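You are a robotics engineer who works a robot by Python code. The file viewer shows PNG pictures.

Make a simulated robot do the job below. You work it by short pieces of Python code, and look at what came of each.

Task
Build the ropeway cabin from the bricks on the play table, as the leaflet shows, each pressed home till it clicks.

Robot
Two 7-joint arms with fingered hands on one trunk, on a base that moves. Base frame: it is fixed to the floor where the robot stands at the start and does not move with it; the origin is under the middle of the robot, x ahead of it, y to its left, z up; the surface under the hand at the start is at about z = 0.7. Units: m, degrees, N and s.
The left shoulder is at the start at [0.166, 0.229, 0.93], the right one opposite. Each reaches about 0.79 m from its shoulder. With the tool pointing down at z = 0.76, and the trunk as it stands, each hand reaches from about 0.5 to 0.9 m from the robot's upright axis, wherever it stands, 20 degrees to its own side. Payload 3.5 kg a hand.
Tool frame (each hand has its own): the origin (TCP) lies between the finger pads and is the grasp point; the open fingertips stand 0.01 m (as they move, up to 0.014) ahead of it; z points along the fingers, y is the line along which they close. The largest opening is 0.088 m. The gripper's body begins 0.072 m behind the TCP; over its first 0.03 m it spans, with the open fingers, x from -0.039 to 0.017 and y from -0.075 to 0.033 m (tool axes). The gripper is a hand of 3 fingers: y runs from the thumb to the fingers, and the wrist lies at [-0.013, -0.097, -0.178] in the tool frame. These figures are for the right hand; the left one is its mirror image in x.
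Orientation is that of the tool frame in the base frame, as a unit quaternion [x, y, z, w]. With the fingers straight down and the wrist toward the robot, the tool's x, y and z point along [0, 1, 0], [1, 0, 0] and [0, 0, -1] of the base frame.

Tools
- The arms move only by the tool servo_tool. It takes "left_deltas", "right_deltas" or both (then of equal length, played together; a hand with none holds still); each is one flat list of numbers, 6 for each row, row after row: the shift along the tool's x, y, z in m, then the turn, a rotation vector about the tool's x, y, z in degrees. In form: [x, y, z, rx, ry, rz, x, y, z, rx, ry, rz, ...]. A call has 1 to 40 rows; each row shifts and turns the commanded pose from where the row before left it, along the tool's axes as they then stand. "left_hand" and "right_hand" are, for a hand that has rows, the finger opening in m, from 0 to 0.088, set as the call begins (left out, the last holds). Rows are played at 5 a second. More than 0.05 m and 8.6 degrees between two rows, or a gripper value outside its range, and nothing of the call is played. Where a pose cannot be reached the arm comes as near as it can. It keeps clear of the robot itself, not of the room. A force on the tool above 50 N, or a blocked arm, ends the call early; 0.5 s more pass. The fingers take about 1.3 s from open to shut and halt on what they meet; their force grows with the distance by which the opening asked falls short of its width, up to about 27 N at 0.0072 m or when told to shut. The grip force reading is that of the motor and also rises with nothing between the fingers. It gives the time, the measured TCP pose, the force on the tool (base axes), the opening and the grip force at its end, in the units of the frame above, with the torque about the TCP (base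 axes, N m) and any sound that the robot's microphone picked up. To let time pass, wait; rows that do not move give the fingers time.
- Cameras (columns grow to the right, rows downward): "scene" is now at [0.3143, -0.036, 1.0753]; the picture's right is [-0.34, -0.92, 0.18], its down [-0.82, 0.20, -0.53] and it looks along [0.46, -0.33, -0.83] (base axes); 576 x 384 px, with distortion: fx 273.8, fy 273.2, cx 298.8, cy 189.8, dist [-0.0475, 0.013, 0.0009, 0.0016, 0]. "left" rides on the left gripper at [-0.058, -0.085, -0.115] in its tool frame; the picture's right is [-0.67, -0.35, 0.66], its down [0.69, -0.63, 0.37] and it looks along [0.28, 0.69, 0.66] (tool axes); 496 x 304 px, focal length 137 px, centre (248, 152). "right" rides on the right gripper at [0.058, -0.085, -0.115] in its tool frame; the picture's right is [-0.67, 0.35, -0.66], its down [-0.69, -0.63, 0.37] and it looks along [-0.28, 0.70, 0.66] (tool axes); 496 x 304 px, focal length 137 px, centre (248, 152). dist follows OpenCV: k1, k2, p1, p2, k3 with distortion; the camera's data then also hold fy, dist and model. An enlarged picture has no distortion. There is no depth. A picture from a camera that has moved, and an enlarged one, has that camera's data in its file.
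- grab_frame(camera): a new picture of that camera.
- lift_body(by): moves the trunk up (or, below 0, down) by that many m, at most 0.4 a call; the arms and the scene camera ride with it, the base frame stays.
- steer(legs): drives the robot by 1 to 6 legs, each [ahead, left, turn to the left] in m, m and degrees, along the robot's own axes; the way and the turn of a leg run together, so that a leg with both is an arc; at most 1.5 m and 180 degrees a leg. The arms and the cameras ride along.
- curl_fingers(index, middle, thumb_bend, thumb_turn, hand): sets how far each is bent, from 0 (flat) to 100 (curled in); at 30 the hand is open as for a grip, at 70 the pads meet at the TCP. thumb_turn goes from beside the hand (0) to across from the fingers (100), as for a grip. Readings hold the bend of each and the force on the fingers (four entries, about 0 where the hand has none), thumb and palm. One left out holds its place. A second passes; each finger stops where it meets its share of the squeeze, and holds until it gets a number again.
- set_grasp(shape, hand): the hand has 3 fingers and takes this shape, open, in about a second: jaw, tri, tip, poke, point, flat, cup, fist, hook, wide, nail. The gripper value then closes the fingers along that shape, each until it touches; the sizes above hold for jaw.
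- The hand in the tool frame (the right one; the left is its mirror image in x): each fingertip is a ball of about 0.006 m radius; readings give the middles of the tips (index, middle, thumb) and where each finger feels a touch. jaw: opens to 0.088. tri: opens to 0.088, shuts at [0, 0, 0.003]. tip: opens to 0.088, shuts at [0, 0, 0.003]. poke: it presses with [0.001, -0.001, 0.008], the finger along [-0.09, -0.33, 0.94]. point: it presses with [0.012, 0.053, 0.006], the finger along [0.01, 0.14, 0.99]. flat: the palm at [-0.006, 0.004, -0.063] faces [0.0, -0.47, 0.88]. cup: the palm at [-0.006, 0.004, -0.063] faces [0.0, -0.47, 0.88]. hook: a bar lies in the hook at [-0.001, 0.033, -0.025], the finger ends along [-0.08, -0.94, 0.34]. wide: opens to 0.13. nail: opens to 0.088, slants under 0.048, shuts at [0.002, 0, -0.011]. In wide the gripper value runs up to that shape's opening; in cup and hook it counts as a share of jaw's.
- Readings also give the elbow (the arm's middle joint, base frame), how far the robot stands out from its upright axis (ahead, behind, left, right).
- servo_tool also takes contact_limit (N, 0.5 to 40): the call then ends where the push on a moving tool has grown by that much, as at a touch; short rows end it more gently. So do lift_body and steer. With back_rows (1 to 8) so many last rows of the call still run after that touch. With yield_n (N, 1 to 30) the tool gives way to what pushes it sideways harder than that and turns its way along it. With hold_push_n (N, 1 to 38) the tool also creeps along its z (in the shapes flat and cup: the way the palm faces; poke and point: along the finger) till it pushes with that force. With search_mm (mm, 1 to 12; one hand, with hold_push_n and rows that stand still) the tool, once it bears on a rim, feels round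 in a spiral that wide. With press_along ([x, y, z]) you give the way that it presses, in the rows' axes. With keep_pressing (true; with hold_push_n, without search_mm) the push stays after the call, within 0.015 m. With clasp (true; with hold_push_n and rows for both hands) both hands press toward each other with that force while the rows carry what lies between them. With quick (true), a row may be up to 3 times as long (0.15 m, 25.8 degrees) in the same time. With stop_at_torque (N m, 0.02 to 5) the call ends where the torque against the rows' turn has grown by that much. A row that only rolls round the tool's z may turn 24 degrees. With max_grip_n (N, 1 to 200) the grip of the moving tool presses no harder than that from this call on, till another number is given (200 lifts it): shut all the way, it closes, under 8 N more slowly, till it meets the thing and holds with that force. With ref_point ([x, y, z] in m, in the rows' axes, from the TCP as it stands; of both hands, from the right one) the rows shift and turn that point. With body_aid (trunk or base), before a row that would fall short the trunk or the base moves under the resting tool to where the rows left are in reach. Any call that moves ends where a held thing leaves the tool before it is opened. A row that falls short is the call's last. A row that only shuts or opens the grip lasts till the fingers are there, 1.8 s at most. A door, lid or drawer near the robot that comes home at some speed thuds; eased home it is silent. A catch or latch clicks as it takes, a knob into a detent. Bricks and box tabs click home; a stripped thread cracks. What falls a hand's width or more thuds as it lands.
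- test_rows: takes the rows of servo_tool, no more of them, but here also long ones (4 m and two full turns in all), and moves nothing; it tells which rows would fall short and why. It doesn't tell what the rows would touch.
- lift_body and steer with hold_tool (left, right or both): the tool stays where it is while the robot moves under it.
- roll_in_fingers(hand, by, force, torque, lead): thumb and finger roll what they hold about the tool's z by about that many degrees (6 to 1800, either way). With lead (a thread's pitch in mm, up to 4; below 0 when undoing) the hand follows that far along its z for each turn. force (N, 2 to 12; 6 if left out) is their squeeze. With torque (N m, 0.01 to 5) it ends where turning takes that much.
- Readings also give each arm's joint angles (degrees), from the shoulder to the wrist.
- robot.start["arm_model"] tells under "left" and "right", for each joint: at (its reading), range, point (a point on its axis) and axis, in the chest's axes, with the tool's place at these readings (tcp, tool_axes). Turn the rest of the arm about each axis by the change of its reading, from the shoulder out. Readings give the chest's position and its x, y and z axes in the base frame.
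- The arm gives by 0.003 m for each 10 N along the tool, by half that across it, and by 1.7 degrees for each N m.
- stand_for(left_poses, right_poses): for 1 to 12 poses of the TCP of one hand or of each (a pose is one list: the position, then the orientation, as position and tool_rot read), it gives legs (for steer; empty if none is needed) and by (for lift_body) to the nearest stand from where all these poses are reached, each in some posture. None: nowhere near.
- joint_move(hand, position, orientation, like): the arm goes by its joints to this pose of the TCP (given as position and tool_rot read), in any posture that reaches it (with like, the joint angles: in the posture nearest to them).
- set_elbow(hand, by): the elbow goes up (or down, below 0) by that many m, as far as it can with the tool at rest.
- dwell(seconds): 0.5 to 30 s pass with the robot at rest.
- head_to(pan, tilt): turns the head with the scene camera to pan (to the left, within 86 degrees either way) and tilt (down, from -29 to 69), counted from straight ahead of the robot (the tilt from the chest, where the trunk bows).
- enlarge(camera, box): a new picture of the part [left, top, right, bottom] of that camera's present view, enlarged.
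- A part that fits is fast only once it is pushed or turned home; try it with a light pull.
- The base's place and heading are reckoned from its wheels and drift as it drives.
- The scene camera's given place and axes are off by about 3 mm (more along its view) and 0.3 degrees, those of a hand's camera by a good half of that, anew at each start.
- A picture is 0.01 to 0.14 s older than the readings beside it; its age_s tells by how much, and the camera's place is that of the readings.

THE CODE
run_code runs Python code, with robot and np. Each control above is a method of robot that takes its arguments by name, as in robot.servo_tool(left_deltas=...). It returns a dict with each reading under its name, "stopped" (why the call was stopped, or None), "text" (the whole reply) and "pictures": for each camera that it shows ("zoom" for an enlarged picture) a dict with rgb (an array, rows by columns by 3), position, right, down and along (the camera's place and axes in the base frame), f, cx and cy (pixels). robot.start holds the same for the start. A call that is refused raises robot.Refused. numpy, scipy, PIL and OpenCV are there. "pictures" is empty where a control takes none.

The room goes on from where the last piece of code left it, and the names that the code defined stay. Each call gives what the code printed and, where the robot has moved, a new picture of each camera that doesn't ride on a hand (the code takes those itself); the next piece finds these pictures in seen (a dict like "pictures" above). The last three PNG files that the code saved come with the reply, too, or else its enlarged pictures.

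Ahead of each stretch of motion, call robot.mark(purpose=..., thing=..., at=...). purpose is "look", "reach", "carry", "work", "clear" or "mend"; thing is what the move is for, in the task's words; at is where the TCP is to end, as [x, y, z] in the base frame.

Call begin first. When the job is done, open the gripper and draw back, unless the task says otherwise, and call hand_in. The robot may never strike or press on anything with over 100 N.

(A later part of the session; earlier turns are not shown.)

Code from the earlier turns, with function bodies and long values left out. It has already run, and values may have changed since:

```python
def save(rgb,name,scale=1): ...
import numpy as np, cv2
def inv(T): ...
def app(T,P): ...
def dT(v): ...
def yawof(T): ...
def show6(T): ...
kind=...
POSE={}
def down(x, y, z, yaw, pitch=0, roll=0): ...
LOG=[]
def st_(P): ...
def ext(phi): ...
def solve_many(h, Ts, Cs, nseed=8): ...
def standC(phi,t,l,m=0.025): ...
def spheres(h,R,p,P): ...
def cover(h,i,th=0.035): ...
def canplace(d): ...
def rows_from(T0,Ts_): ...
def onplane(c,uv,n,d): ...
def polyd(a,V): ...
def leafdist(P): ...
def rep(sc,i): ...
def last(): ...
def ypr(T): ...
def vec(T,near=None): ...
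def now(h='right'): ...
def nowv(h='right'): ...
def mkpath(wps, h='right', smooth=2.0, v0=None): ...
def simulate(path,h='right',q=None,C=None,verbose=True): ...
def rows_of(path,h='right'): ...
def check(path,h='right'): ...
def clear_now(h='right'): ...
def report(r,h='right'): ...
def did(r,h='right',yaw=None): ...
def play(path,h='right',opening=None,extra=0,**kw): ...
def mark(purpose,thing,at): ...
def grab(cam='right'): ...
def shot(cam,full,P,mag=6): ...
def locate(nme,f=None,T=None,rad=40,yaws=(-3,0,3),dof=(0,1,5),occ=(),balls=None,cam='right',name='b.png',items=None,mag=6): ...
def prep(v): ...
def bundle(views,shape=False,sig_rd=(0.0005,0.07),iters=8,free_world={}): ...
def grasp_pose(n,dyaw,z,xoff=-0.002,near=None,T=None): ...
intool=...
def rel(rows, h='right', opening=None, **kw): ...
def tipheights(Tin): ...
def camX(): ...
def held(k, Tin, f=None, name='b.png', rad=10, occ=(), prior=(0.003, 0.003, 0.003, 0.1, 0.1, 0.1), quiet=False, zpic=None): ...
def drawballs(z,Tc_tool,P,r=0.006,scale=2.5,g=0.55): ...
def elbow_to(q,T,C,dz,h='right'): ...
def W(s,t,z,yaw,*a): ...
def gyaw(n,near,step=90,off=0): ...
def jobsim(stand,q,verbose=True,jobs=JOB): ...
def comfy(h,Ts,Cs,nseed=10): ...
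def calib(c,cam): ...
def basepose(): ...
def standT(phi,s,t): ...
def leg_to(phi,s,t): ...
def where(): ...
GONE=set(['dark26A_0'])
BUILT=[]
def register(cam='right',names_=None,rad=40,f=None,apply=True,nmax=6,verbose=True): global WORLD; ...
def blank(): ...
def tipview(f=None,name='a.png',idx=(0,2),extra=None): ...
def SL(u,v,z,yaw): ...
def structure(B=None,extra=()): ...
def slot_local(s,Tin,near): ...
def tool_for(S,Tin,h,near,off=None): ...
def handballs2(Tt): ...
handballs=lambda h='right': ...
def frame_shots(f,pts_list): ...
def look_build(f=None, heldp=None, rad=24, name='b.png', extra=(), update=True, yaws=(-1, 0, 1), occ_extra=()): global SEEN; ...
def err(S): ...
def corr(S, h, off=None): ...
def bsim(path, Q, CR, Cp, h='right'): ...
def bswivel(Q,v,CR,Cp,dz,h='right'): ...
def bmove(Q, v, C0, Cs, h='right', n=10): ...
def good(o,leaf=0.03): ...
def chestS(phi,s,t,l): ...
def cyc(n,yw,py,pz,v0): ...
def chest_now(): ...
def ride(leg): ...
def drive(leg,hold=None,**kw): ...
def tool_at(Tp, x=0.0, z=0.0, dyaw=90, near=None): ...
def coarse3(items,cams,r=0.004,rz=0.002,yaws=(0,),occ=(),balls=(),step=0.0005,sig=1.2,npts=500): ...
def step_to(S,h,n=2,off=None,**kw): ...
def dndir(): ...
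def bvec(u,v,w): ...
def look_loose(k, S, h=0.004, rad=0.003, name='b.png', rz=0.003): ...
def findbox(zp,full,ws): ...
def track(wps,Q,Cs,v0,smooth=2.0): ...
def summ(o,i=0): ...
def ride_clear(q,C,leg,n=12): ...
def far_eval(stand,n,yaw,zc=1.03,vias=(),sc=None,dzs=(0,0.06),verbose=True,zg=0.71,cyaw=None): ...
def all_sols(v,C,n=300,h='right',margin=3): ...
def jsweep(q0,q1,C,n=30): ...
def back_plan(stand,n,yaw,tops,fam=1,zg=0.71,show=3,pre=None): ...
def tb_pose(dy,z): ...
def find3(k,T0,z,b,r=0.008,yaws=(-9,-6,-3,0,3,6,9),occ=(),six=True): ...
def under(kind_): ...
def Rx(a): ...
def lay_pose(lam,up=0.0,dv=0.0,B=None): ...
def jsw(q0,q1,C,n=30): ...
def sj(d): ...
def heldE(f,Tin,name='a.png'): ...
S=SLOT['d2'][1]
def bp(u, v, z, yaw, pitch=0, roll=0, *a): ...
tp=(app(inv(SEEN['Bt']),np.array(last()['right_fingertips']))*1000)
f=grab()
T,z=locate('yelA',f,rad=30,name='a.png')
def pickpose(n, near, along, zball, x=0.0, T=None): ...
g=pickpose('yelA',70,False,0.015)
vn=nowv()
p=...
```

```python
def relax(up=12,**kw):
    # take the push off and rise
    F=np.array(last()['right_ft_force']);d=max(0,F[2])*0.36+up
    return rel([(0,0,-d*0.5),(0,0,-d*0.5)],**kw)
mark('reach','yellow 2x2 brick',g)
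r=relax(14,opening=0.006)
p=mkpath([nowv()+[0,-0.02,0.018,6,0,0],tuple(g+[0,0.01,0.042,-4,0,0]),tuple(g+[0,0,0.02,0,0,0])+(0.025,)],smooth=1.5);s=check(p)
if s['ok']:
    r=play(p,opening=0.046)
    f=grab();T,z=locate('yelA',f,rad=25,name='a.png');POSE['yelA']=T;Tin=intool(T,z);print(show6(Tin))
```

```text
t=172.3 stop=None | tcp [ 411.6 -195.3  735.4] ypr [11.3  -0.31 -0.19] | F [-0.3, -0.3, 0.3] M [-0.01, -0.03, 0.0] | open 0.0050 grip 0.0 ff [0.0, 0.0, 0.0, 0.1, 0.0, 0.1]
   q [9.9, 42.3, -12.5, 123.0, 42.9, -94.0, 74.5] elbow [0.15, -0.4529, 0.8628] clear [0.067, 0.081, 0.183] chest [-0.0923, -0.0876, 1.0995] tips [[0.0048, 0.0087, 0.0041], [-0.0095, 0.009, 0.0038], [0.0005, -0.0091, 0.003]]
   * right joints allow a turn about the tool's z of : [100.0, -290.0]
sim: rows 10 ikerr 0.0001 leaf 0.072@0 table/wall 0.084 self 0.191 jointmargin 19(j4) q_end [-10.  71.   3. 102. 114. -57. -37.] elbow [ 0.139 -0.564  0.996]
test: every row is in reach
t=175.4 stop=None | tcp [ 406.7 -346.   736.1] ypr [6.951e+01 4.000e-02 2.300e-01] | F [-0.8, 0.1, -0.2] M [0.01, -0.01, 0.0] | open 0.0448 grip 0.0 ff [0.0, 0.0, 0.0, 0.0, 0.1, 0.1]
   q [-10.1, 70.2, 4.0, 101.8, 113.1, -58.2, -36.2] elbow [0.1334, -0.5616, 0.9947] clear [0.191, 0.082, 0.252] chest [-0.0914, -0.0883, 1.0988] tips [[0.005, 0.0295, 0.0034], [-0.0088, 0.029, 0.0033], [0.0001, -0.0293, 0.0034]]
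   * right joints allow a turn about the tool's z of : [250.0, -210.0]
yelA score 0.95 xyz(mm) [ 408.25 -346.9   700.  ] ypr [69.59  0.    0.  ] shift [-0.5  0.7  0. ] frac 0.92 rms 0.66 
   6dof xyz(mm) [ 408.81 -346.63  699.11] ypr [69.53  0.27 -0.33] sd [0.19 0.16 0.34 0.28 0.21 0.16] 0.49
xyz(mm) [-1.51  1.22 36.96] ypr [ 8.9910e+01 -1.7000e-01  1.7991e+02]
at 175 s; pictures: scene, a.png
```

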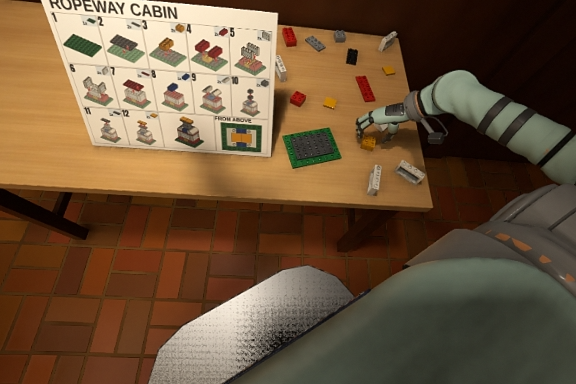

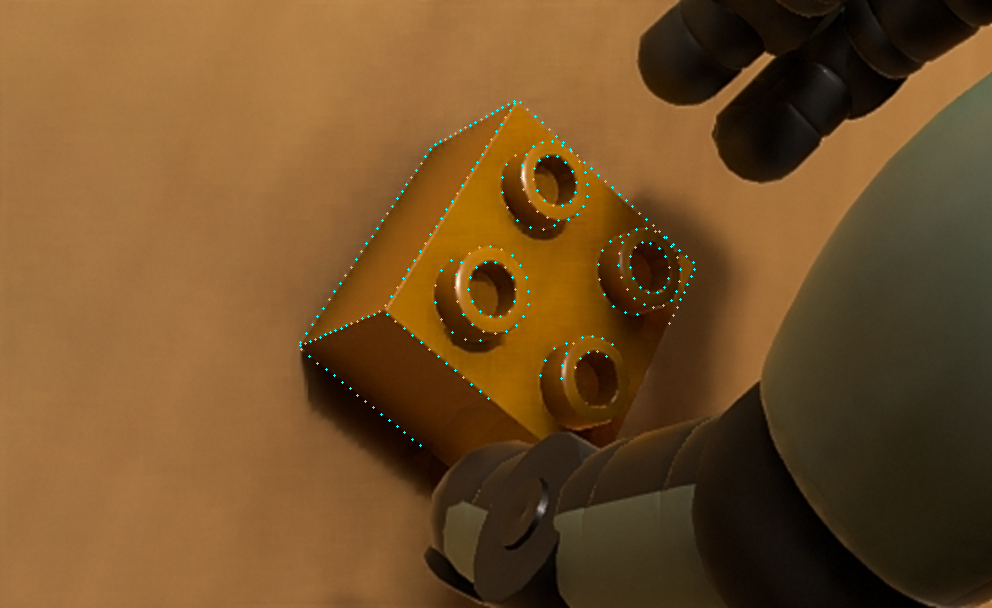

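```python
def descend_grip(Tin,zball,grip=200,x=-1.0,y=-1.0,dyaw=0,n=4):
    d=np.array([Tin[0,3]*1000-x,Tin[1,3]*1000-y,Tin[2,3]*1000-zball-3,0,0,dyaw])
    r=rel([d*[0.6,0.6,0.4,0,0,0.6],d*[0.4,0.4,0.4,0,0,0.4],d*[0,0,0.2,0,0,0]])
    r=rel([(0,0,0)]*n,opening=0.0,max_grip_n=grip)
    return inv(dT(np.r_[d[:3]/1000,np.radians(d[3:])]))@Tin
Tin=descend_grip(Tin,14.5)
f=grab();Tin,z=held('b22',Tin,f,rad=15);tipheights(Tin)
S=slot_local('y1',Tin,101);vp=tool_for(S,Tin,0.008,101);print(vp)
vn=nowv()
p=mkpath([vn+[0,0,0.035,0,0,0],vp+[0,-0.02,0.016,-3,0,0],tuple(vp)+(0.015,)],smooth=1.5);s=check(p)
```

```text
t=176.3 stop=None | tcp [ 408.8 -344.5  716.8] ypr [6.951e+01 4.000e-02 2.300e-01] | F [-0.4, 0.1, 0.1] M [-0.01, 0.02, 0.0] | open 0.0448 grip 0.0 ff [0.0, 0.1, 0.0, 0.0, 0.0, 0.0]
   q [-7.7, 67.7, 1.2, 99.3, 111.4, -57.8, -37.8] elbow [0.1337, -0.5566, 0.9799] clear [0.19, 0.063, 0.248] chest [-0.0914, -0.0884, 1.0988] tips [[0.005, 0.0295, 0.0034], [-0.0088, 0.029, 0.0033], [0.0001, -0.0293, 0.0034]]
   * right joints allow a turn about the tool's z of : [240.0, -210.0]
t=178.3 stop=None | tcp [ 408.8 -344.4  717. ] ypr [6.951e+01 4.000e-02 2.300e-01] | F [0.2, 0.8, -0.2] M [0.0, 0.0, -0.02] | open 0.0224 grip 26.7 ff [16.7, 10.0, 0.1, 0.0, 26.5, 0.1]
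   q [-7.7, 67.7, 1.2, 99.4, 111.3, -57.7, -37.8] elbow [0.1337, -0.5566, 0.9799] clear [0.19, 0.063, 0.248] chest [-0.0913, -0.0883, 1.0988] tips [[0.0055, 0.0181, 0.0032], [-0.009, 0.0198, 0.0036], [0.0001, -0.0188, 0.0026]]
   * left_mean force : [-0.18, -0.09, -0.02]
   * right_mean force : [0.04, 0.11, 0.14]
   * right_touch : [[0.0063, 0.0161, 0.0031], [-0.0092, 0.0164, 0.0028], [0.0, -0.0167, 0.002]]
   * right joints allow a turn about the tool's z of : [240.0, -210.0]
held b22 xyz(mm) [-0.34 -0.5  17.78] ypr [ 89.8   -0.89 179.59] sd [0.18 0.16 0.29 0.25 0.19 0.15] frac 0.96 rms 0.53
tips in part frame (mm) [[18.4, 5.7, 14.9], [20.0, -8.8, 14.4], [-18.5, 0.4, 14.9]]
[  0.41643731  -0.19597183   0.73859149 101.0135319   -0.88747831
   0.41031912]
sim: rows 8 ikerr 0.0001 leaf 0.041@7 table/wall 0.076 self 0.233 jointmargin 41(j4) q_end [ 25.  62. -21.  96. 117. -78. -40.] elbow [ 0.235 -0.48   0.946]
test: every row is in reach
at 178 s; pictures: scene, b.png
```

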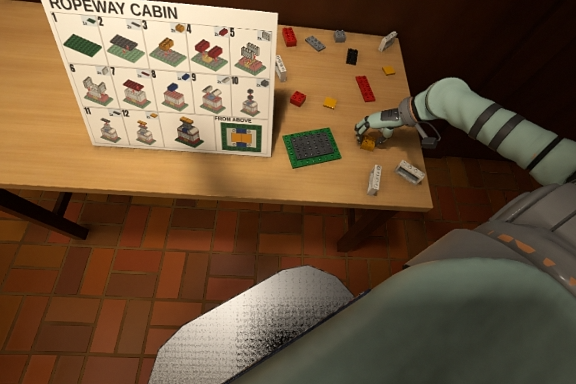

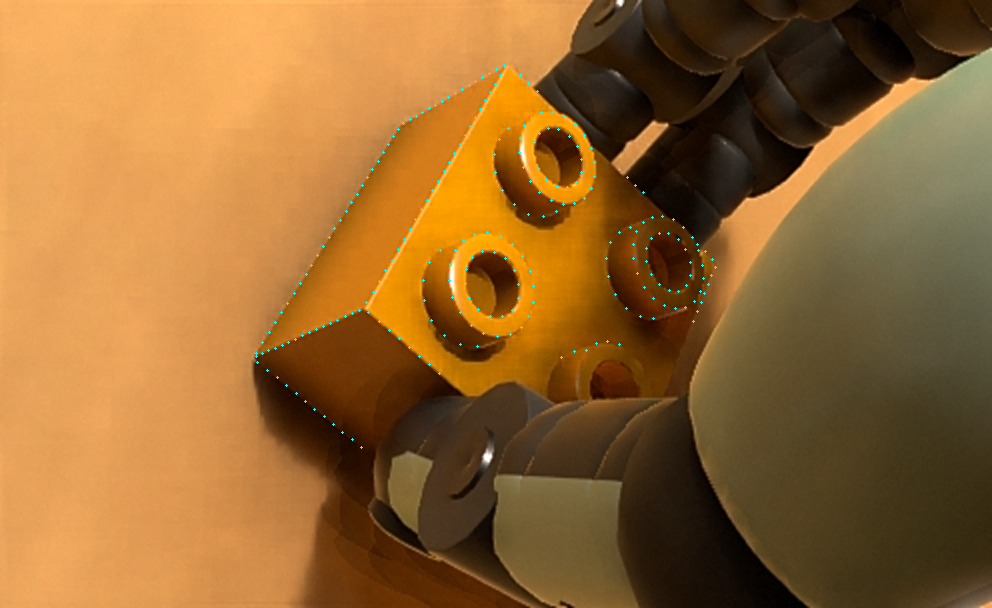

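```python
mark('carry','yellow 2x2 brick',vp-[0,0,0.008,0,0,0])
r=play(p)
look_build(heldp=('b22',Tin),rad=0.006);Tin=SEEN['Tin'];e=err(S)
```

```text
t=180.4 stop=None | tcp [ 417.8 -195.1  738.7] ypr [101.16  -1.17   0.23] | F [0.7, -0.5, -0.1] M [0.0, 0.04, -0.01] | open 0.0223 grip 27.1 ff [16.6, 9.6, 0.0, 0.0, 26.4, 0.1]
   q [24.3, 61.7, -20.4, 95.9, 117.1, -78.2, -40.8] elbow [0.2337, -0.4787, 0.9488] clear [0.04, 0.085, 0.233] chest [-0.0915, -0.089, 1.0985] tips [[0.0055, 0.0181, 0.0032], [-0.009, 0.0198, 0.0036], [0.0001, -0.0188, 0.0026]]
   * right_touch : [[0.0051, 0.0167, 0.0028], [-0.0091, 0.0164, 0.0031], [-0.0006, -0.0158, 0.0016]]
   * right joints allow a turn about the tool's z of : [200.0, -200.0]
held b22 xyz(mm) [-0.24 -0.86 17.48] ypr [ 89.89  -0.96 179.54] sd [0.07 0.22 0.27 0.24 0.21 0.16] frac 0.99 rms 0.58
build score 0.92 xyz(mm) [ 403.35 -197.34  700.78] ypr [-78.81   0.08  -0.19] moved [2.4 1.9 0.8] sd [0.02 0.05 0.08 0.08 0.12 0.04] frac 0.88 rms 0.67
off slot: u 0.88 v -1.53 up 8.92 mm | tilt about u 0.44 about v 0.20 yaw 0.07 deg
at 180 s; pictures: scene, b.png
```

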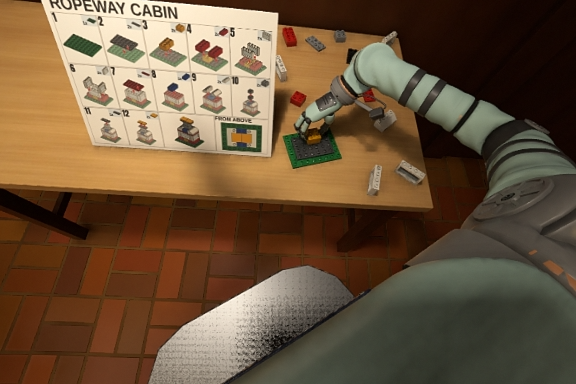

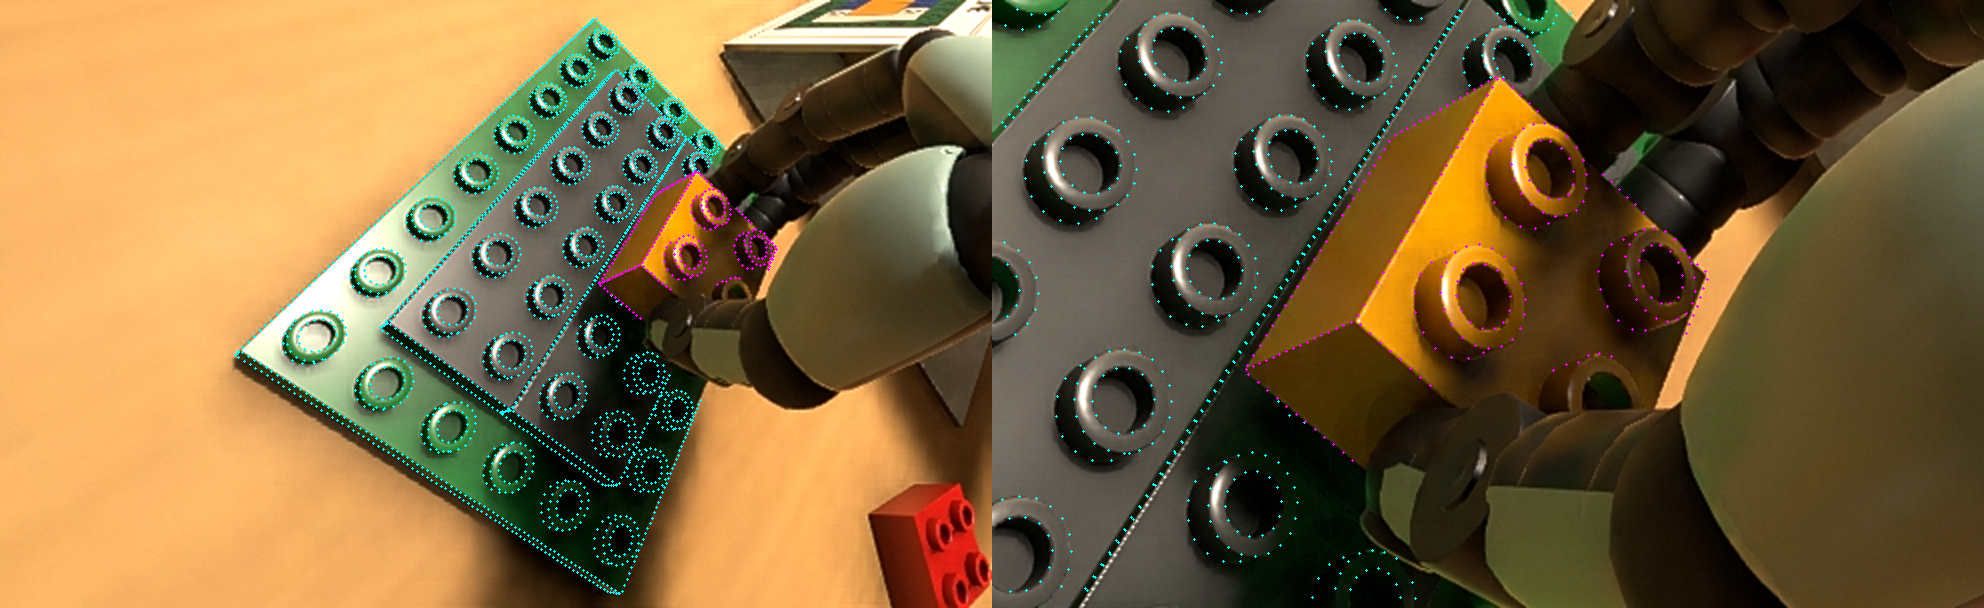

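```python
r=step_to(S,0.0055)
look_build(heldp=('b22',Tin),rad=0.003);Tin=SEEN['Tin'];e=err(S)
```

```text
t=181.2 stop=None | tcp [ 419.5 -194.8  734.4] ypr [101.04  -0.64   0.63] | F [0.5, -0.2, 0.4] M [0.02, 0.03, 0.03] | open 0.0223 grip 26.9 ff [16.7, 9.8, 0.1, 0.1, 26.3, 0.1]
   q [25.2, 61.2, -21.2, 95.0, 116.8, -78.5, -40.3] elbow [0.2346, -0.4735, 0.9489] clear [0.039, 0.08, 0.233] chest [-0.0914, -0.089, 1.0984] tips [[0.0055, 0.0181, 0.0032], [-0.009, 0.0198, 0.0036], [0.0001, -0.0188, 0.0026]]
   * right_touch : [[0.0063, 0.0164, 0.0032], [-0.0086, 0.0157, 0.0026], [-0.0001, -0.0163, 0.0021]]
   * right joints allow a turn about the tool's z of : [200.0, -200.0]
held b22 xyz(mm) [-0.22 -0.84 17.53] ypr [ 89.83  -0.95 179.6 ] sd [0.07 0.22 0.28 0.24 0.21 0.16] frac 1.01 rms 0.57
build score 0.96 xyz(mm) [ 403.45 -198.07  701.39] ypr [-7.885e+01  1.000e-02 -1.200e-01] moved [ 0.1 -0.7  1.4] sd [0.02 0.05 0.08 0.09 0.12 0.04] frac 0.89 rms 0.67
off slot: u 0.06 v 0.15 up 5.48 mm | tilt about u -0.08 about v -0.37 yaw 0.05 deg
at 181 s; pictures: scene, b.png
```

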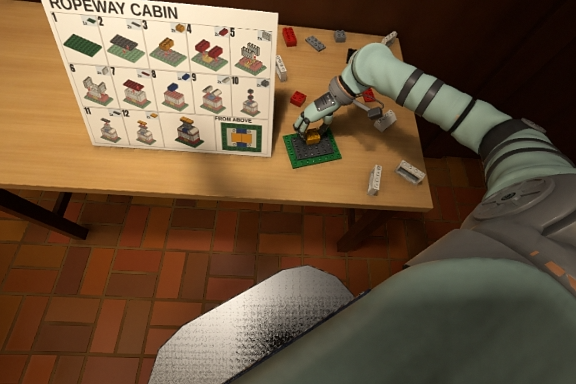

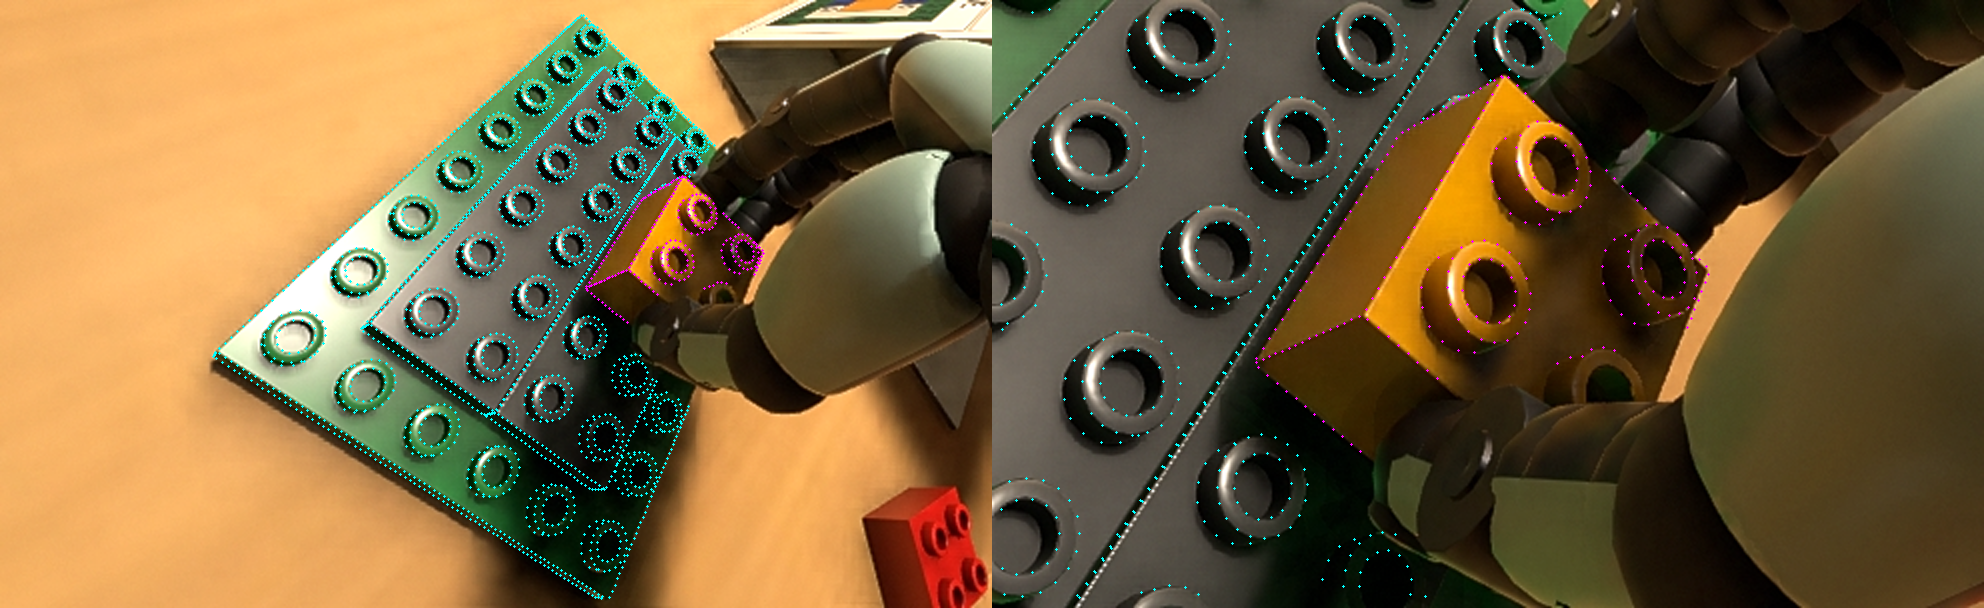

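```python
mark('work','yellow 2x2 brick',nowv()-[0,0,0.0055,0,0,0])
dn=dndir()
r=rel([tuple(dn*1.5)]*2+[tuple(dn*2.0)]*4,contact_limit=18)
look_build(heldp=('b22',Tin),rad=0.003);Tin=SEEN['Tin'];e=err(S)
```

```text
t=182.9 stop=None | tcp [ 419.1 -195.   729.8] ypr [100.93  -0.63   0.52] | F [0.8, -0.6, 11.8] M [0.01, 0.0, -0.02] | open 0.0223 grip 27.0 ff [16.6, 9.8, 0.1, 0.0, 28.0, 0.0]
   q [24.9, 60.3, -21.4, 94.1, 116.0, -78.0, -41.3] elbow [0.2342, -0.4741, 0.941] clear [0.039, 0.076, 0.231] chest [-0.0936, -0.089, 1.0983] tips [[0.0055, 0.0181, 0.0032], [-0.0087, 0.0175, 0.0037], [-0.0003, -0.0201, 0.0017]]
   * right_touch : [[0.0056, 0.0151, 0.0025], [-0.0086, 0.0156, 0.0025], [0.0001, -0.0165, 0.0019]]
   * right joints allow a turn about the tool's z of : [200.0, -200.0]
   * heard : click
held b22 xyz(mm) [-0.52 -1.26 16.58] ypr [ 89.72  -0.87 179.38] sd [0.08 0.24 0.29 0.25 0.21 0.16] frac 0.99 rms 0.55
build score 0.96 xyz(mm) [ 402.85 -198.17  700.88] ypr [-78.68   0.12  -0.11] moved [-0.6 -0.1  0.9] sd [0.02 0.04 0.08 0.09 0.12 0.04] frac 0.88 rms 0.68
off slot: u -0.36 v 0.37 up -0.40 mm | tilt about u 0.33 about v -0.21 yaw -0.10 deg
at 183 s; pictures: scene, b.png
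```

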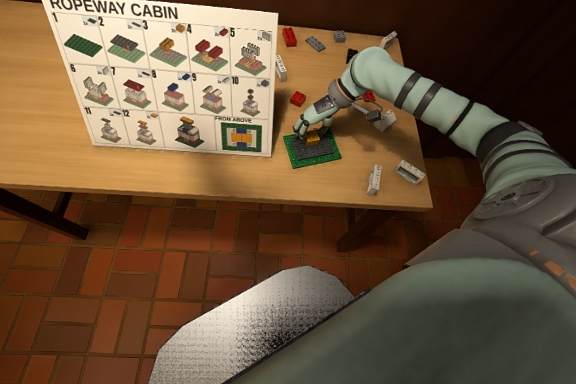

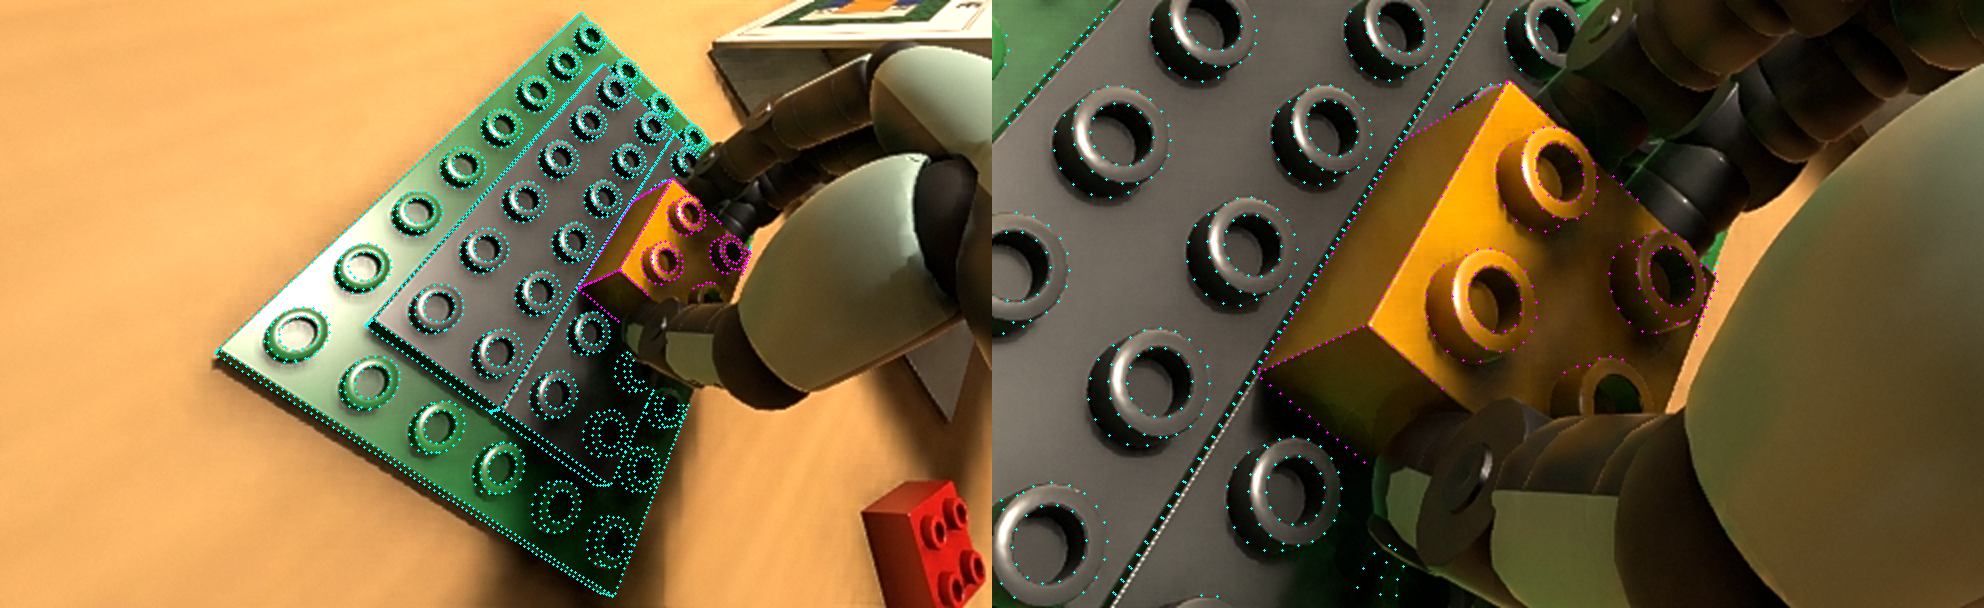

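```python
BUILT.append('y1');GONE.add('yelA')
C0,q0=chest_now();ST0=where();print(ST0,C0[:3,3],chestS(ST0[0],ST0[1],ST0[2],0.15)[:3,3])
BCx=POSE['base'][:3,3].copy();BUy=yawof(POSE['base'])+180;BVy=BUy-90
def stands(phis,ts,lifts,ms=(0.03,)):
    out=[];Cs=[]
    for ph in phis:
        for t in ts:
            for l in lifts:
                for m in ms:
                    s=-(ext(ph)+m);C=chestS(ph,s,t,l);C[:3,3]+=C0[:3,3]-chestS(ST0[0],ST0[1],ST0[2],0.15)[:3,3];out.append((ph,round(s,3),t,l));Cs.append(C)
    return out,np.array(Cs)
def route(n,yw,zt,pz,py,puv=(0,0),zg=0.718):
    P=POSE[n][:3,3];s,t,_=st_(P);c=app(POSE['base'],[puv[0],puv[1],0])
    via=[W(0.27,0.25,zt,(py+yw)/2),W(max(s,0.42),0.30,zt,yw)] if (s>0.3 and t>0.3) else []
    g=(P[0],P[1],zg,yw);gh=(P[0],P[1],max(0.77,zt-0.02),yw)
    return via+[gh,g,gh]+via[::-1]+[(c[0],c[1],max(zt,pz+0.025),py),(c[0],c[1],pz,py)]
def scan(sts,Cs,v0,wps,dzs=(0,0.08,0.16),q=None,top=8,leaf=0.03):
    res=[];N=len(Cs);Q,E,L=bmove(np.repeat((q0 if q is None else q)[None],N,0),v0,C0,Cs)
    for dz in dzs:
        Q1=bswivel(Q,v0,Cs[:,:3,:3],Cs[:,:3,3],dz) if dz else Q
        o,p=track(wps,Q1,Cs,v0);ok=good(o,leaf)&(E<0.003)
        for i in np.where(ok)[0]: res.append((min(o['leaf'][i],0.05)+0.001*min(o['j4'][i],20)+0.0005*min(o['mar'][i],30)-dz*0.05,sts[i],dz,summ(o,i)))
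    res.sort(key=lambda x:-x[0]);print(len(res),'ok')
    for x in res[:top]:print('  ',x[1],x[2],x[3])
    return res
sts,Cs=stands(range(20,81,10),np.arange(0.1,0.46,0.05).round(2),(0.09,0.15,0.21))
v0=np.array([BCx[0]+0.02,BCx[1]-0.03,0.79,BUy,0,0])
o,p=track([v0],q0[None],C0[None],nowv());qv=o['Q'][0]
for yw in (8,98):
    print('yelB',yw);res=scan(sts,Cs,v0,route('yelB',yw,0.79,0.73,BUy,(0,-0.016)),q=qv)
print('red24A');res=scan(sts,Cs,v0,route('red24A',9.6,0.79,0.73,BVy,(0.032,0)),q=qv)
```

```text
[30.917 -0.391  0.331] [-0.09024087 -0.09044623  1.09746213] [-0.09111747 -0.08963311  1.09340445]
yelB 8
50 ok
   (60, np.float64(-0.254), np.float64(0.1), 0.15) 0 err 0.001 leaf 0.048 self 0.171 wall 0.076 mar 55 j4 7 jump 11 q [  6.  65. -24. 130.  67. -56.  14.] elbow z 0.95
   (30, np.float64(-0.262), np.float64(0.2), 0.09) 0 err 0.001 leaf 0.048 self 0.146 wall 0.076 mar 46 j4 6 jump 11 q [ 40.  59. -37. 134.  88. -76.  11.] elbow z 0.87
   (50, np.float64(-0.258), np.float64(0.15), 0.15) 0 err 0.001 leaf 0.044 self 0.167 wall 0.076 mar 55 j4 9 jump 12 q [ 12.  62. -28. 129.  73. -60.   6.] elbow z 0.94
   (60, np.float64(-0.254), np.float64(0.1), 0.15) 0.08 err 0.000 leaf 0.049 self 0.171 wall 0.076 mar 53 j4 7 jump 12 q [ 15.  75. -37. 130.  60. -46.  22.] elbow z 0.99
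   (40, np.float64(-0.263), np.float64(0.3), 0.15) 0 err 0.001 leaf 0.044 self 0.178 wall 0.076 mar 46 j4 7 jump 11 q [ -5.  75. -19. 132.  87. -48. -21.] elbow z 1.00
   (20, np.float64(-0.254), np.float64(0.25), 0.09) 0 err 0.001 leaf 0.043 self 0.144 wall 0.076 mar 38 j4 8 jump 12 q [ 45.  55. -41. 132.  93. -80.   5.] elbow z 0.86
   (40, np.float64(-0.263), np.float64(0.25), 0.15) 0 err 0.001 leaf 0.042 self 0.170 wall 0.076 mar 55 j4 8 jump 9 q [  7.  67. -26. 130.  82. -58. -10.] elbow z 0.96
   (70, np.float64(-0.243), np.float64(0.15), 0.21) 0 err 0.000 leaf 0.039 self 0.154 wall 0.076 mar 29 j4 11 jump 10 q [-24.  55. -13. 124.  61. -46.  -3.] elbow z 1.00
yelB 98
6 ok
   (40, np.float64(-0.263), np.float64(0.35), 0.15) 0 err 0.001 leaf 0.052 self 0.197 wall 0.076 mar 28 j4 9 jump 14 q [-21.  79.  -8. 131.  95. -42. -36.] elbow z 1.04
   (40, np.float64(-0.263), np.float64(0.4), 0.15) 0 err 0.001 leaf 0.052 self 0.207 wall 0.076 mar 19 j4 11 jump 16 q [-38.  77.   5. 129. 106. -42. -53.] elbow z 1.06
   (40, np.float64(-0.263), np.float64(0.45), 0.15) 0 err 0.000 leaf 0.052 self 0.215 wall 0.076 mar 10 j4 15 jump 18 q [-48.  71.  15. 126. 117. -49. -66.] elbow z 1.07
   (20, np.float64(-0.254), np.float64(0.45), 0.09) 0 err 0.000 leaf 0.053 self 0.198 wall 0.076 mar 18 j4 8 jump 18 q [-14.  94.   2. 135. 121. -50. -51.] elbow z 1.03
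   (60, np.float64(-0.254), np.float64(0.3), 0.21) 0 err 0.000 leaf 0.052 self 0.178 wall 0.076 mar 16 j4 8 jump 14 q [-40.  62.  -7. 124.  81. -34. -36.] elbow z 1.06
   (50, np.float64(-0.258), np.float64(0.3), 0.15) 0 err 0.000 leaf 0.052 self 0.175 wall 0.076 mar 18 j4 5 jump 15 q [-32.  82.  -6. 135.  80. -30. -23.] elbow z 1.06
red24A
6 ok
   (70, np.float64(-0.243), np.float64(0.1), 0.21) 0 err 0.001 leaf 0.072 self 0.084 wall 0.039 mar 38 j4 9 jump 13 q [ -17.   18.  -14.  127.   11. -105.  100.] elbow z 0.88
   (40, np.float64(-0.263), np.float64(0.4), 0.21) 0 err 0.001 leaf 0.073 self 0.143 wall 0.039 mar 29 j4 7 jump 15 q [-36.  32.  -2. 131.  20. -64.  60.] elbow z 0.96
   (50, np.float64(-0.258), np.float64(0.25), 0.21) 0 err 0.001 leaf 0.072 self 0.103 wall 0.039 mar 43 j4 6 jump 14 q [-23.  26. -15. 131.  12. -88.  83.] elbow z 0.91
   (70, np.float64(-0.243), np.float64(0.1), 0.21) 0.08 err 0.001 leaf 0.072 self 0.118 wall 0.039 mar 42 j4 9 jump 13 q [ -12.   32.  -23.  127.   21. -112.  118.] elbow z 0.90
   (40, np.float64(-0.263), np.float64(0.45), 0.21) 0 err 0.000 leaf 0.073 self 0.147 wall 0.039 mar 21 j4 9 jump 15 q [-43.  33.   6. 129.  25. -54.  51.] elbow z 0.99
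   (50, np.float64(-0.258), np.float64(0.25), 0.21) 0.08 err 0.000 leaf 0.072 self 0.117 wall 0.039 mar 45 j4 6 jump 16 q [-18.  39. -24. 131.  16. -92.  99.] elbow z 0.93
at 183 s; pictures: none, as the robot has not moved
```

```python
sts,Cs=stands(range(30,76,5),np.arange(0.1,0.46,0.05).round(2),(0.18,0.21,0.24))
for yw in (8,98):
    wps=route('yelB',yw,0.79,0.73,BUy,(0,-0.016))+[(BCx[0],BCx[1],0.78,BUy)]+route('red24A',9.6,0.79,0.73,BVy,(0.032,0))
    print(yw);res=scan(sts,Cs,v0,wps,q=qv,dzs=(-0.05,0,0.08),top=10)
```

```text
8
11 ok
   (75, np.float64(-0.235), np.float64(0.1), 0.21) 0 err 0.001 leaf 0.040 self 0.064 wall 0.039 mar 31 j4 6 jump 12 q [ -23.   13.  -10.  129.    7. -101.   97.] elbow z 0.89
   (75, np.float64(-0.235), np.float64(0.1), 0.21) 0.08 err 0.000 leaf 0.044 self 0.106 wall 0.039 mar 29 j4 6 jump 12 q [ -19.   28.  -18.  130.   17. -110.  116.] elbow z 0.91
   (75, np.float64(-0.235), np.float64(0.1), 0.21) -0.05 err 0.001 leaf 0.037 self 0.028 wall 0.039 mar 25 j4 6 jump 13 q [-24.   4.  -5. 129.   2. -96.  86.] elbow z 0.88
   (70, np.float64(-0.243), np.float64(0.1), 0.21) 0 err 0.001 leaf 0.032 self 0.087 wall 0.039 mar 39 j4 9 jump 14 q [ -16.   19.  -14.  127.   12. -105.  101.] elbow z 0.88
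   (70, np.float64(-0.243), np.float64(0.1), 0.21) 0.08 err 0.000 leaf 0.035 self 0.119 wall 0.039 mar 40 j4 9 jump 14 q [ -12.   33.  -24.  127.   22. -112.  120.] elbow z 0.91
   (65, np.float64(-0.249), np.float64(0.15), 0.21) 0 err 0.001 leaf 0.033 self 0.089 wall 0.039 mar 38 j4 6 jump 13 q [-21.  20. -14. 129.  10. -99.  95.] elbow z 0.89
   (65, np.float64(-0.249), np.float64(0.15), 0.21) 0.08 err 0.000 leaf 0.037 self 0.110 wall 0.039 mar 37 j4 6 jump 13 q [ -17.   32.  -21.  129.   17. -104.  110.] elbow z 0.91
   (55, np.float64(-0.257), np.float64(0.15), 0.18) -0.05 err 0.001 leaf 0.032 self 0.104 wall 0.039 mar 40 j4 5 jump 14 q [  -7.   26.  -21.  132.   20. -111.  100.] elbow z 0.85
   (75, np.float64(-0.235), np.float64(0.15), 0.24) 0.08 err 0.001 leaf 0.037 self 0.077 wall 0.039 mar 22 j4 9 jump 13 q [-32.  16. -11. 126.   2. -90.  97.] elbow z 0.94
   (70, np.float64(-0.243), np.float64(0.2), 0.24) 0.08 err 0.001 leaf 0.033 self 0.060 wall 0.039 mar 20 j4 7 jump 13 q [-37.  11.  -6. 127.  -1. -79.  83.] elbow z 0.95
98
0 ok
at 183 s; pictures: none, as the robot has not moved
```

```python
def trip(pre,stand,post,dz=0,verbose=True,q=None,v=None,C=None):
    C_,q_=chest_now();C=C_ if C is None else C;q=q_ if q is None else q;v=nowv() if v is None else v
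    if pre: o,p=track(pre,q[None],C[None],v);q=o['Q'][0];v=p[-1];a='pre  '+summ(o)
    else: a=''
    leg=leg_to(*stand);M=ride(leg);rc=ride_clear(q,C,leg);C2=M@C;v2=vec(M@down(*v),v[3]+leg[2])
    Q=q[None]
    if dz: Q=bswivel(Q,v2,C2[None,:3,:3],C2[None,:3,3],dz)
    o2,p2=track(post,Q,C2[None],v2)
    if verbose: print(stand,np.round(leg,3),'\n ',a,'\n  ride',rc,'to',st_(v2[:3]).round(3),v2[3].round(0),'\n  post',summ(o2),good(o2))
    return dict(leg=leg,o=o2,C=C2,v=p2[-1],q=o2['Q'][0],p=p2,v2=v2,rc=rc)
P=POSE['yelB'][:3,3];print(st_(P),yawof(POSE['yelB']))
cy=app(POSE['base'],[0,-0.016,0]);Pr=POSE['red24A'][:3,3]
for stand in [(40,-0.263,0.35),(40,-0.263,0.38),(45,-0.262,0.35)]:
    vn=nowv()
    post=[W(0.44,0.33,0.79,98),(P[0],P[1],0.76,98),(P[0],P[1],0.718,98),(P[0],P[1],0.78,98),W(0.42,0.31,0.79,98),W(0.27,0.25,0.79,100),(cy[0],cy[1],0.77,BUy),(cy[0],cy[1],0.73,BUy),(cy[0],cy[1],0.77,BUy),W(0.27,0.25,0.79,70),(Pr[0],Pr[1],0.78,9.6),(Pr[0],Pr[1],0.718,9.6)]
    trip([vn+[0,0,0.035,0,0,0],W(0.19,0.18,0.79,90)],stand,post)
```

```text
[0.45310907 0.47680702 0.7       ] 8.022586821925328
(40, -0.263, 0.35) [ 0.116 -0.059  9.083] 
  pre  err 0.000 leaf 0.040 self 0.233 wall 0.086 mar 33 j4 46 jump 6 q [  8.  76.  -4.  94. 131. -77. -46.] elbow z 1.01 
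  ride [0.116 0.136 0.03 ] to [0.335 0.293 0.79 ] 99.0 
  post err 0.000 leaf 0.056 self 0.195 wall 0.039 mar 31 j4 10 jump 14 q [ 46.  54. -29.  55.  59. -55.  46.] elbow z 0.96 [ True]
(40, -0.263, 0.38) [ 0.133 -0.034  9.083] 
  pre  err 0.000 leaf 0.040 self 0.233 wall 0.086 mar 33 j4 46 jump 6 q [  8.  76.  -4.  94. 131. -77. -46.] elbow z 1.01 
  ride [0.101 0.136 0.03 ] to [0.335 0.323 0.79 ] 99.0 
  post err 0.000 leaf 0.056 self 0.203 wall 0.039 mar 27 j4 11 jump 15 q [ 42.  58. -30.  57.  62. -53.  45.] elbow z 0.96 [ True]
(45, -0.262, 0.35) [ 0.114 -0.064 14.083] 
  pre  err 0.000 leaf 0.040 self 0.233 wall 0.086 mar 33 j4 46 jump 6 q [  8.  76.  -4.  94. 131. -77. -46.] elbow z 1.01 
  ride [0.093 0.136 0.031] to [0.338 0.345 0.79 ] 104.0 
  post err 0.000 leaf 0.056 self 0.195 wall 0.039 mar 21 j4 9 jump 16 q [ 37.  61. -26.  61.  61. -54.  50.] elbow z 0.96 [ True]
at 183 s; pictures: none, as the robot has not moved
```

```python
def release(opening,n=3,up=0):
    F=np.array(last()['right_ft_force']);d=max(0,F[2]-2)*0.33
    rows=[(0,0,-d*0.6),(0,0,-d*0.4)]+[(0,0,0)]*(n-2)+([(0,0,-up*0.3),(0,0,-up*0.7)] if up else [])
    return rel(rows,opening=opening)
mark('clear','yellow 2x2 brick',nowv()+[0,0,0.03,0,0,0])
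r=release(0.046,n=4)
stB=(40,-0.263,0.36)
mark('reach','second yellow 2x2 brick',(P[0],P[1],0.718))
vn=nowv();p=mkpath([vn+[0,0,0.035,0,0,0],W(0.19,0.18,0.79,90)]);s=check(p)
if s['ok'] and r['right_opening']>0.036:
    r=play(p)
    r=drive(leg_to(*stB))
    f=grab();save(f['rgb'],'a.png',2);register(f=f)
    T,z=locate('yelB',f,rad=25);POSE['yelB']=T
```

```text
t=184.1 stop=None | tcp [ 418.1 -194.6  727.1] ypr [101.04  -0.52   0.64] | F [0.7, 0.3, 0.3] M [0.02, -0.04, 0.02] | open 0.0450 grip 0.0 ff [0.0, 0.0, 0.0, 0.0, 0.0, 0.0]
   q [24.8, 60.4, -21.4, 94.3, 116.0, -78.0, -41.3] elbow [0.2319, -0.4729, 0.944] clear [0.039, 0.073, 0.231] chest [-0.0919, -0.089, 1.0988] tips [[0.0059, 0.0297, 0.0026], [-0.0095, 0.0291, 0.0025], [0.0005, -0.0297, 0.0025]]
   * left_mean force : [-0.18, -0.09, -0.16]
   * right_mean force : [-0.06, 0.25, 0.34]
   * right joints allow a turn about the tool's z of : [200.0, -200.0]
sim: rows 6 ikerr 0.0002 leaf 0.039@0 table/wall 0.083 self 0.233 jointmargin 33(j5) q_end [  7.  76.  -4.  94. 131. -77. -46.] elbow [ 0.195 -0.542  1.01 ]
test: every row is in reach
t=185.8 stop=None | tcp [ 436.8 -319.6  789.3] ypr [89.79 -0.34 -0.11] | F [0.0, 0.6, -0.4] M [0.0, -0.02, -0.01] | open 0.0461 grip 0.1 ff [0.0, 0.0, 0.1, 0.1, 0.1, 0.1]
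   q [6.7, 75.2, -2.4, 94.4, 130.7, -78.0, -45.8] elbow [0.1912, -0.5392, 1.0102] clear [0.16, 0.135, 0.256] chest [-0.092, -0.0895, 1.0987] tips [[0.0059, 0.0297, 0.0026], [-0.0095, 0.0291, 0.0025], [0.0005, -0.0297, 0.0025]]
   * right joints allow a turn about the tool's z of : [140.0, -200.0]
t=187.7 stop=None | tcp [ 596.8 -217.1  790.8] ypr [98.74 -0.12  0.11] | F [0.2, -1.0, -0.1] M [-0.02, -0.01, 0.0] | open 0.0461 grip 0.0 ff [0.0, 0.0, 0.0, 0.0, 0.1, 0.0]
   q [6.9, 75.4, -2.7, 94.5, 130.6, -78.1, -45.3] elbow [0.3869, -0.4736, 1.011] clear [0.117, 0.137, 0.256] chest [0.0377, -0.0704, 1.0983] tips [[0.0059, 0.0297, 0.0026], [-0.0095, 0.0291, 0.0025], [0.0005, -0.0297, 0.0025]]
   stand [39.817 -0.261  0.363]
reg [('tileA', 1.17, 0.99, [1.1, -0.8], 0.34), ('red22', 1.04, 0.94, [0.8, -0.1], 0.11), ('red24A', 0.96, 0.92, [2.5, 0.5], 0.07)]
shift mm [ 1.1 -0.1] yaw 0.18 resid 1.5
Traceback (most recent call last):
  File "code155", line 14, in <module>
    T,z=locate('yelB',f,rad=25);POSE['yelB']=T
        ~~~~~~^^^^^^^^^^^^^^^^^
  File "code25", line 10, in locate
    M,sc=coarse([(k,T)],z,rad=rad,yaws=yaws,occ=occ,balls=b);T1=M@T
         ~~~~~~^^^^^^^^^^^^^^^^^^^^^^^^^^^^^^^^^^^^^^^^^^^^^
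cv2.error: OpenCV(4.12.0) /io/opencv/modules/imgproc/src/imgwarp.cpp:1703: error: (-215:Assertion failed) !_map1.empty() in function 'remap'
at 188 s; pictures: scene, a.png
```

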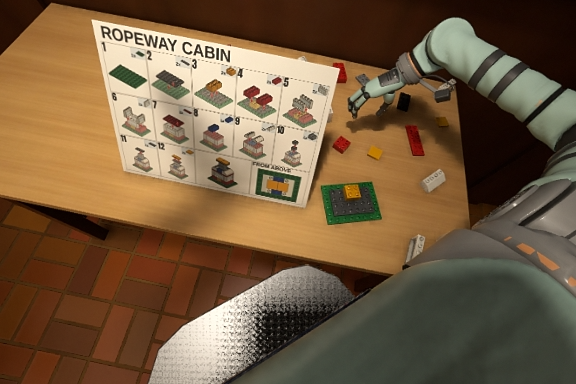

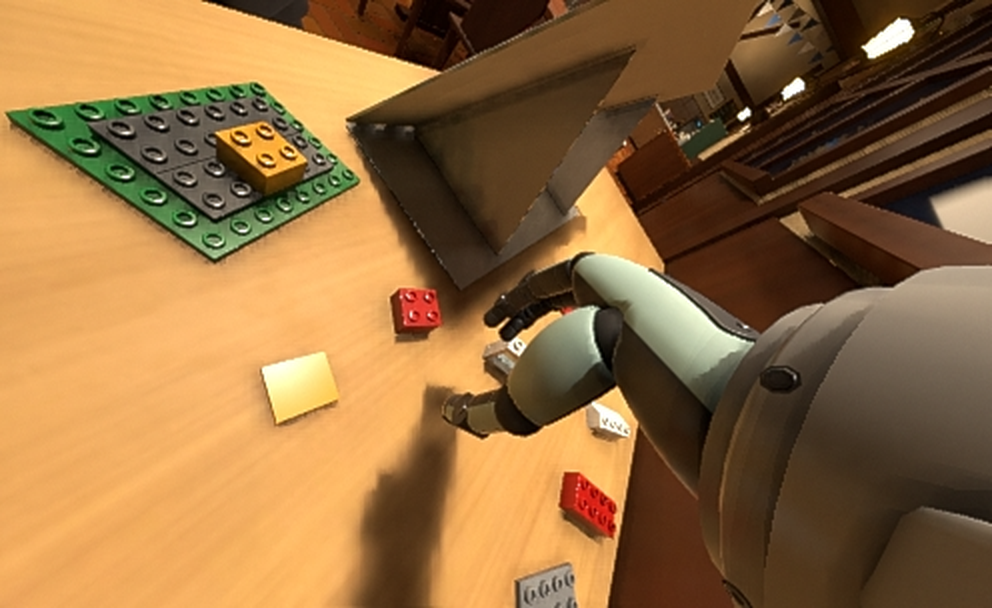

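```python
g=pickpose('yelB',98,False,0.0145)
p=mkpath([W(0.43,0.37,0.79,98),tuple(g+[0,-0.005,0.06,0,0,0]),tuple(g+[0,0,0.024,0,0,0])+(0.025,)],smooth=1.5);s=check(p)
if s['ok']:
    r=play(p)
    f=grab();save(f['rgb'],'a.png',2);T,z=locate('yelB',f,rad=30);POSE['yelB']=T;Tin=intool(T,z);print(show6(Tin))
```

```text
sim: rows 8 ikerr 0.0001 leaf 0.075@7 table/wall 0.088 self 0.210 jointmargin 33(j5) q_end [ 59.  45. -26.  36. 118. -88. -55.] elbow [ 0.492 -0.245  0.974]
test: every row is in reach
t=190.0 stop=None | tcp [730.  -52.4 739.9] ypr [ 9.821e+01 -1.100e-01 -1.000e-02] | F [-0.4, 0.3, -0.1] M [-0.01, -0.01, 0.01] | open 0.0461 grip 0.1 ff [0.1, 0.0, 0.0, 0.0, 0.0, 0.0]
   q [58.8, 45.0, -24.9, 36.3, 116.7, -87.9, -55.0] elbow [0.4905, -0.2453, 0.9758] clear [0.076, 0.086, 0.21] chest [0.0377, -0.0708, 1.0987] tips [[0.0059, 0.0297, 0.0026], [-0.0095, 0.0291, 0.0025], [0.0005, -0.0297, 0.0025]]
   * right joints allow a turn about the tool's z of : [180.0, 0.0]
yelB score 1.00 xyz(mm) [731.63 -55.08 700.  ] ypr [7.9 0.  0. ] shift [ 0.2 -1.4  0. ] frac 0.93 rms 0.46 
   6dof xyz(mm) [731.72 -55.08 699.97] ypr [ 7.86 -0.25 -0.11] sd [0.09 0.19 0.31 0.24 0.21 0.14] 0.44
xyz(mm) [-0.53 -2.35 42.11] ypr [-1.7977e+02 -3.0000e-02  1.7974e+02]
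at 190 s; pictures: scene, a.png, b.png
```

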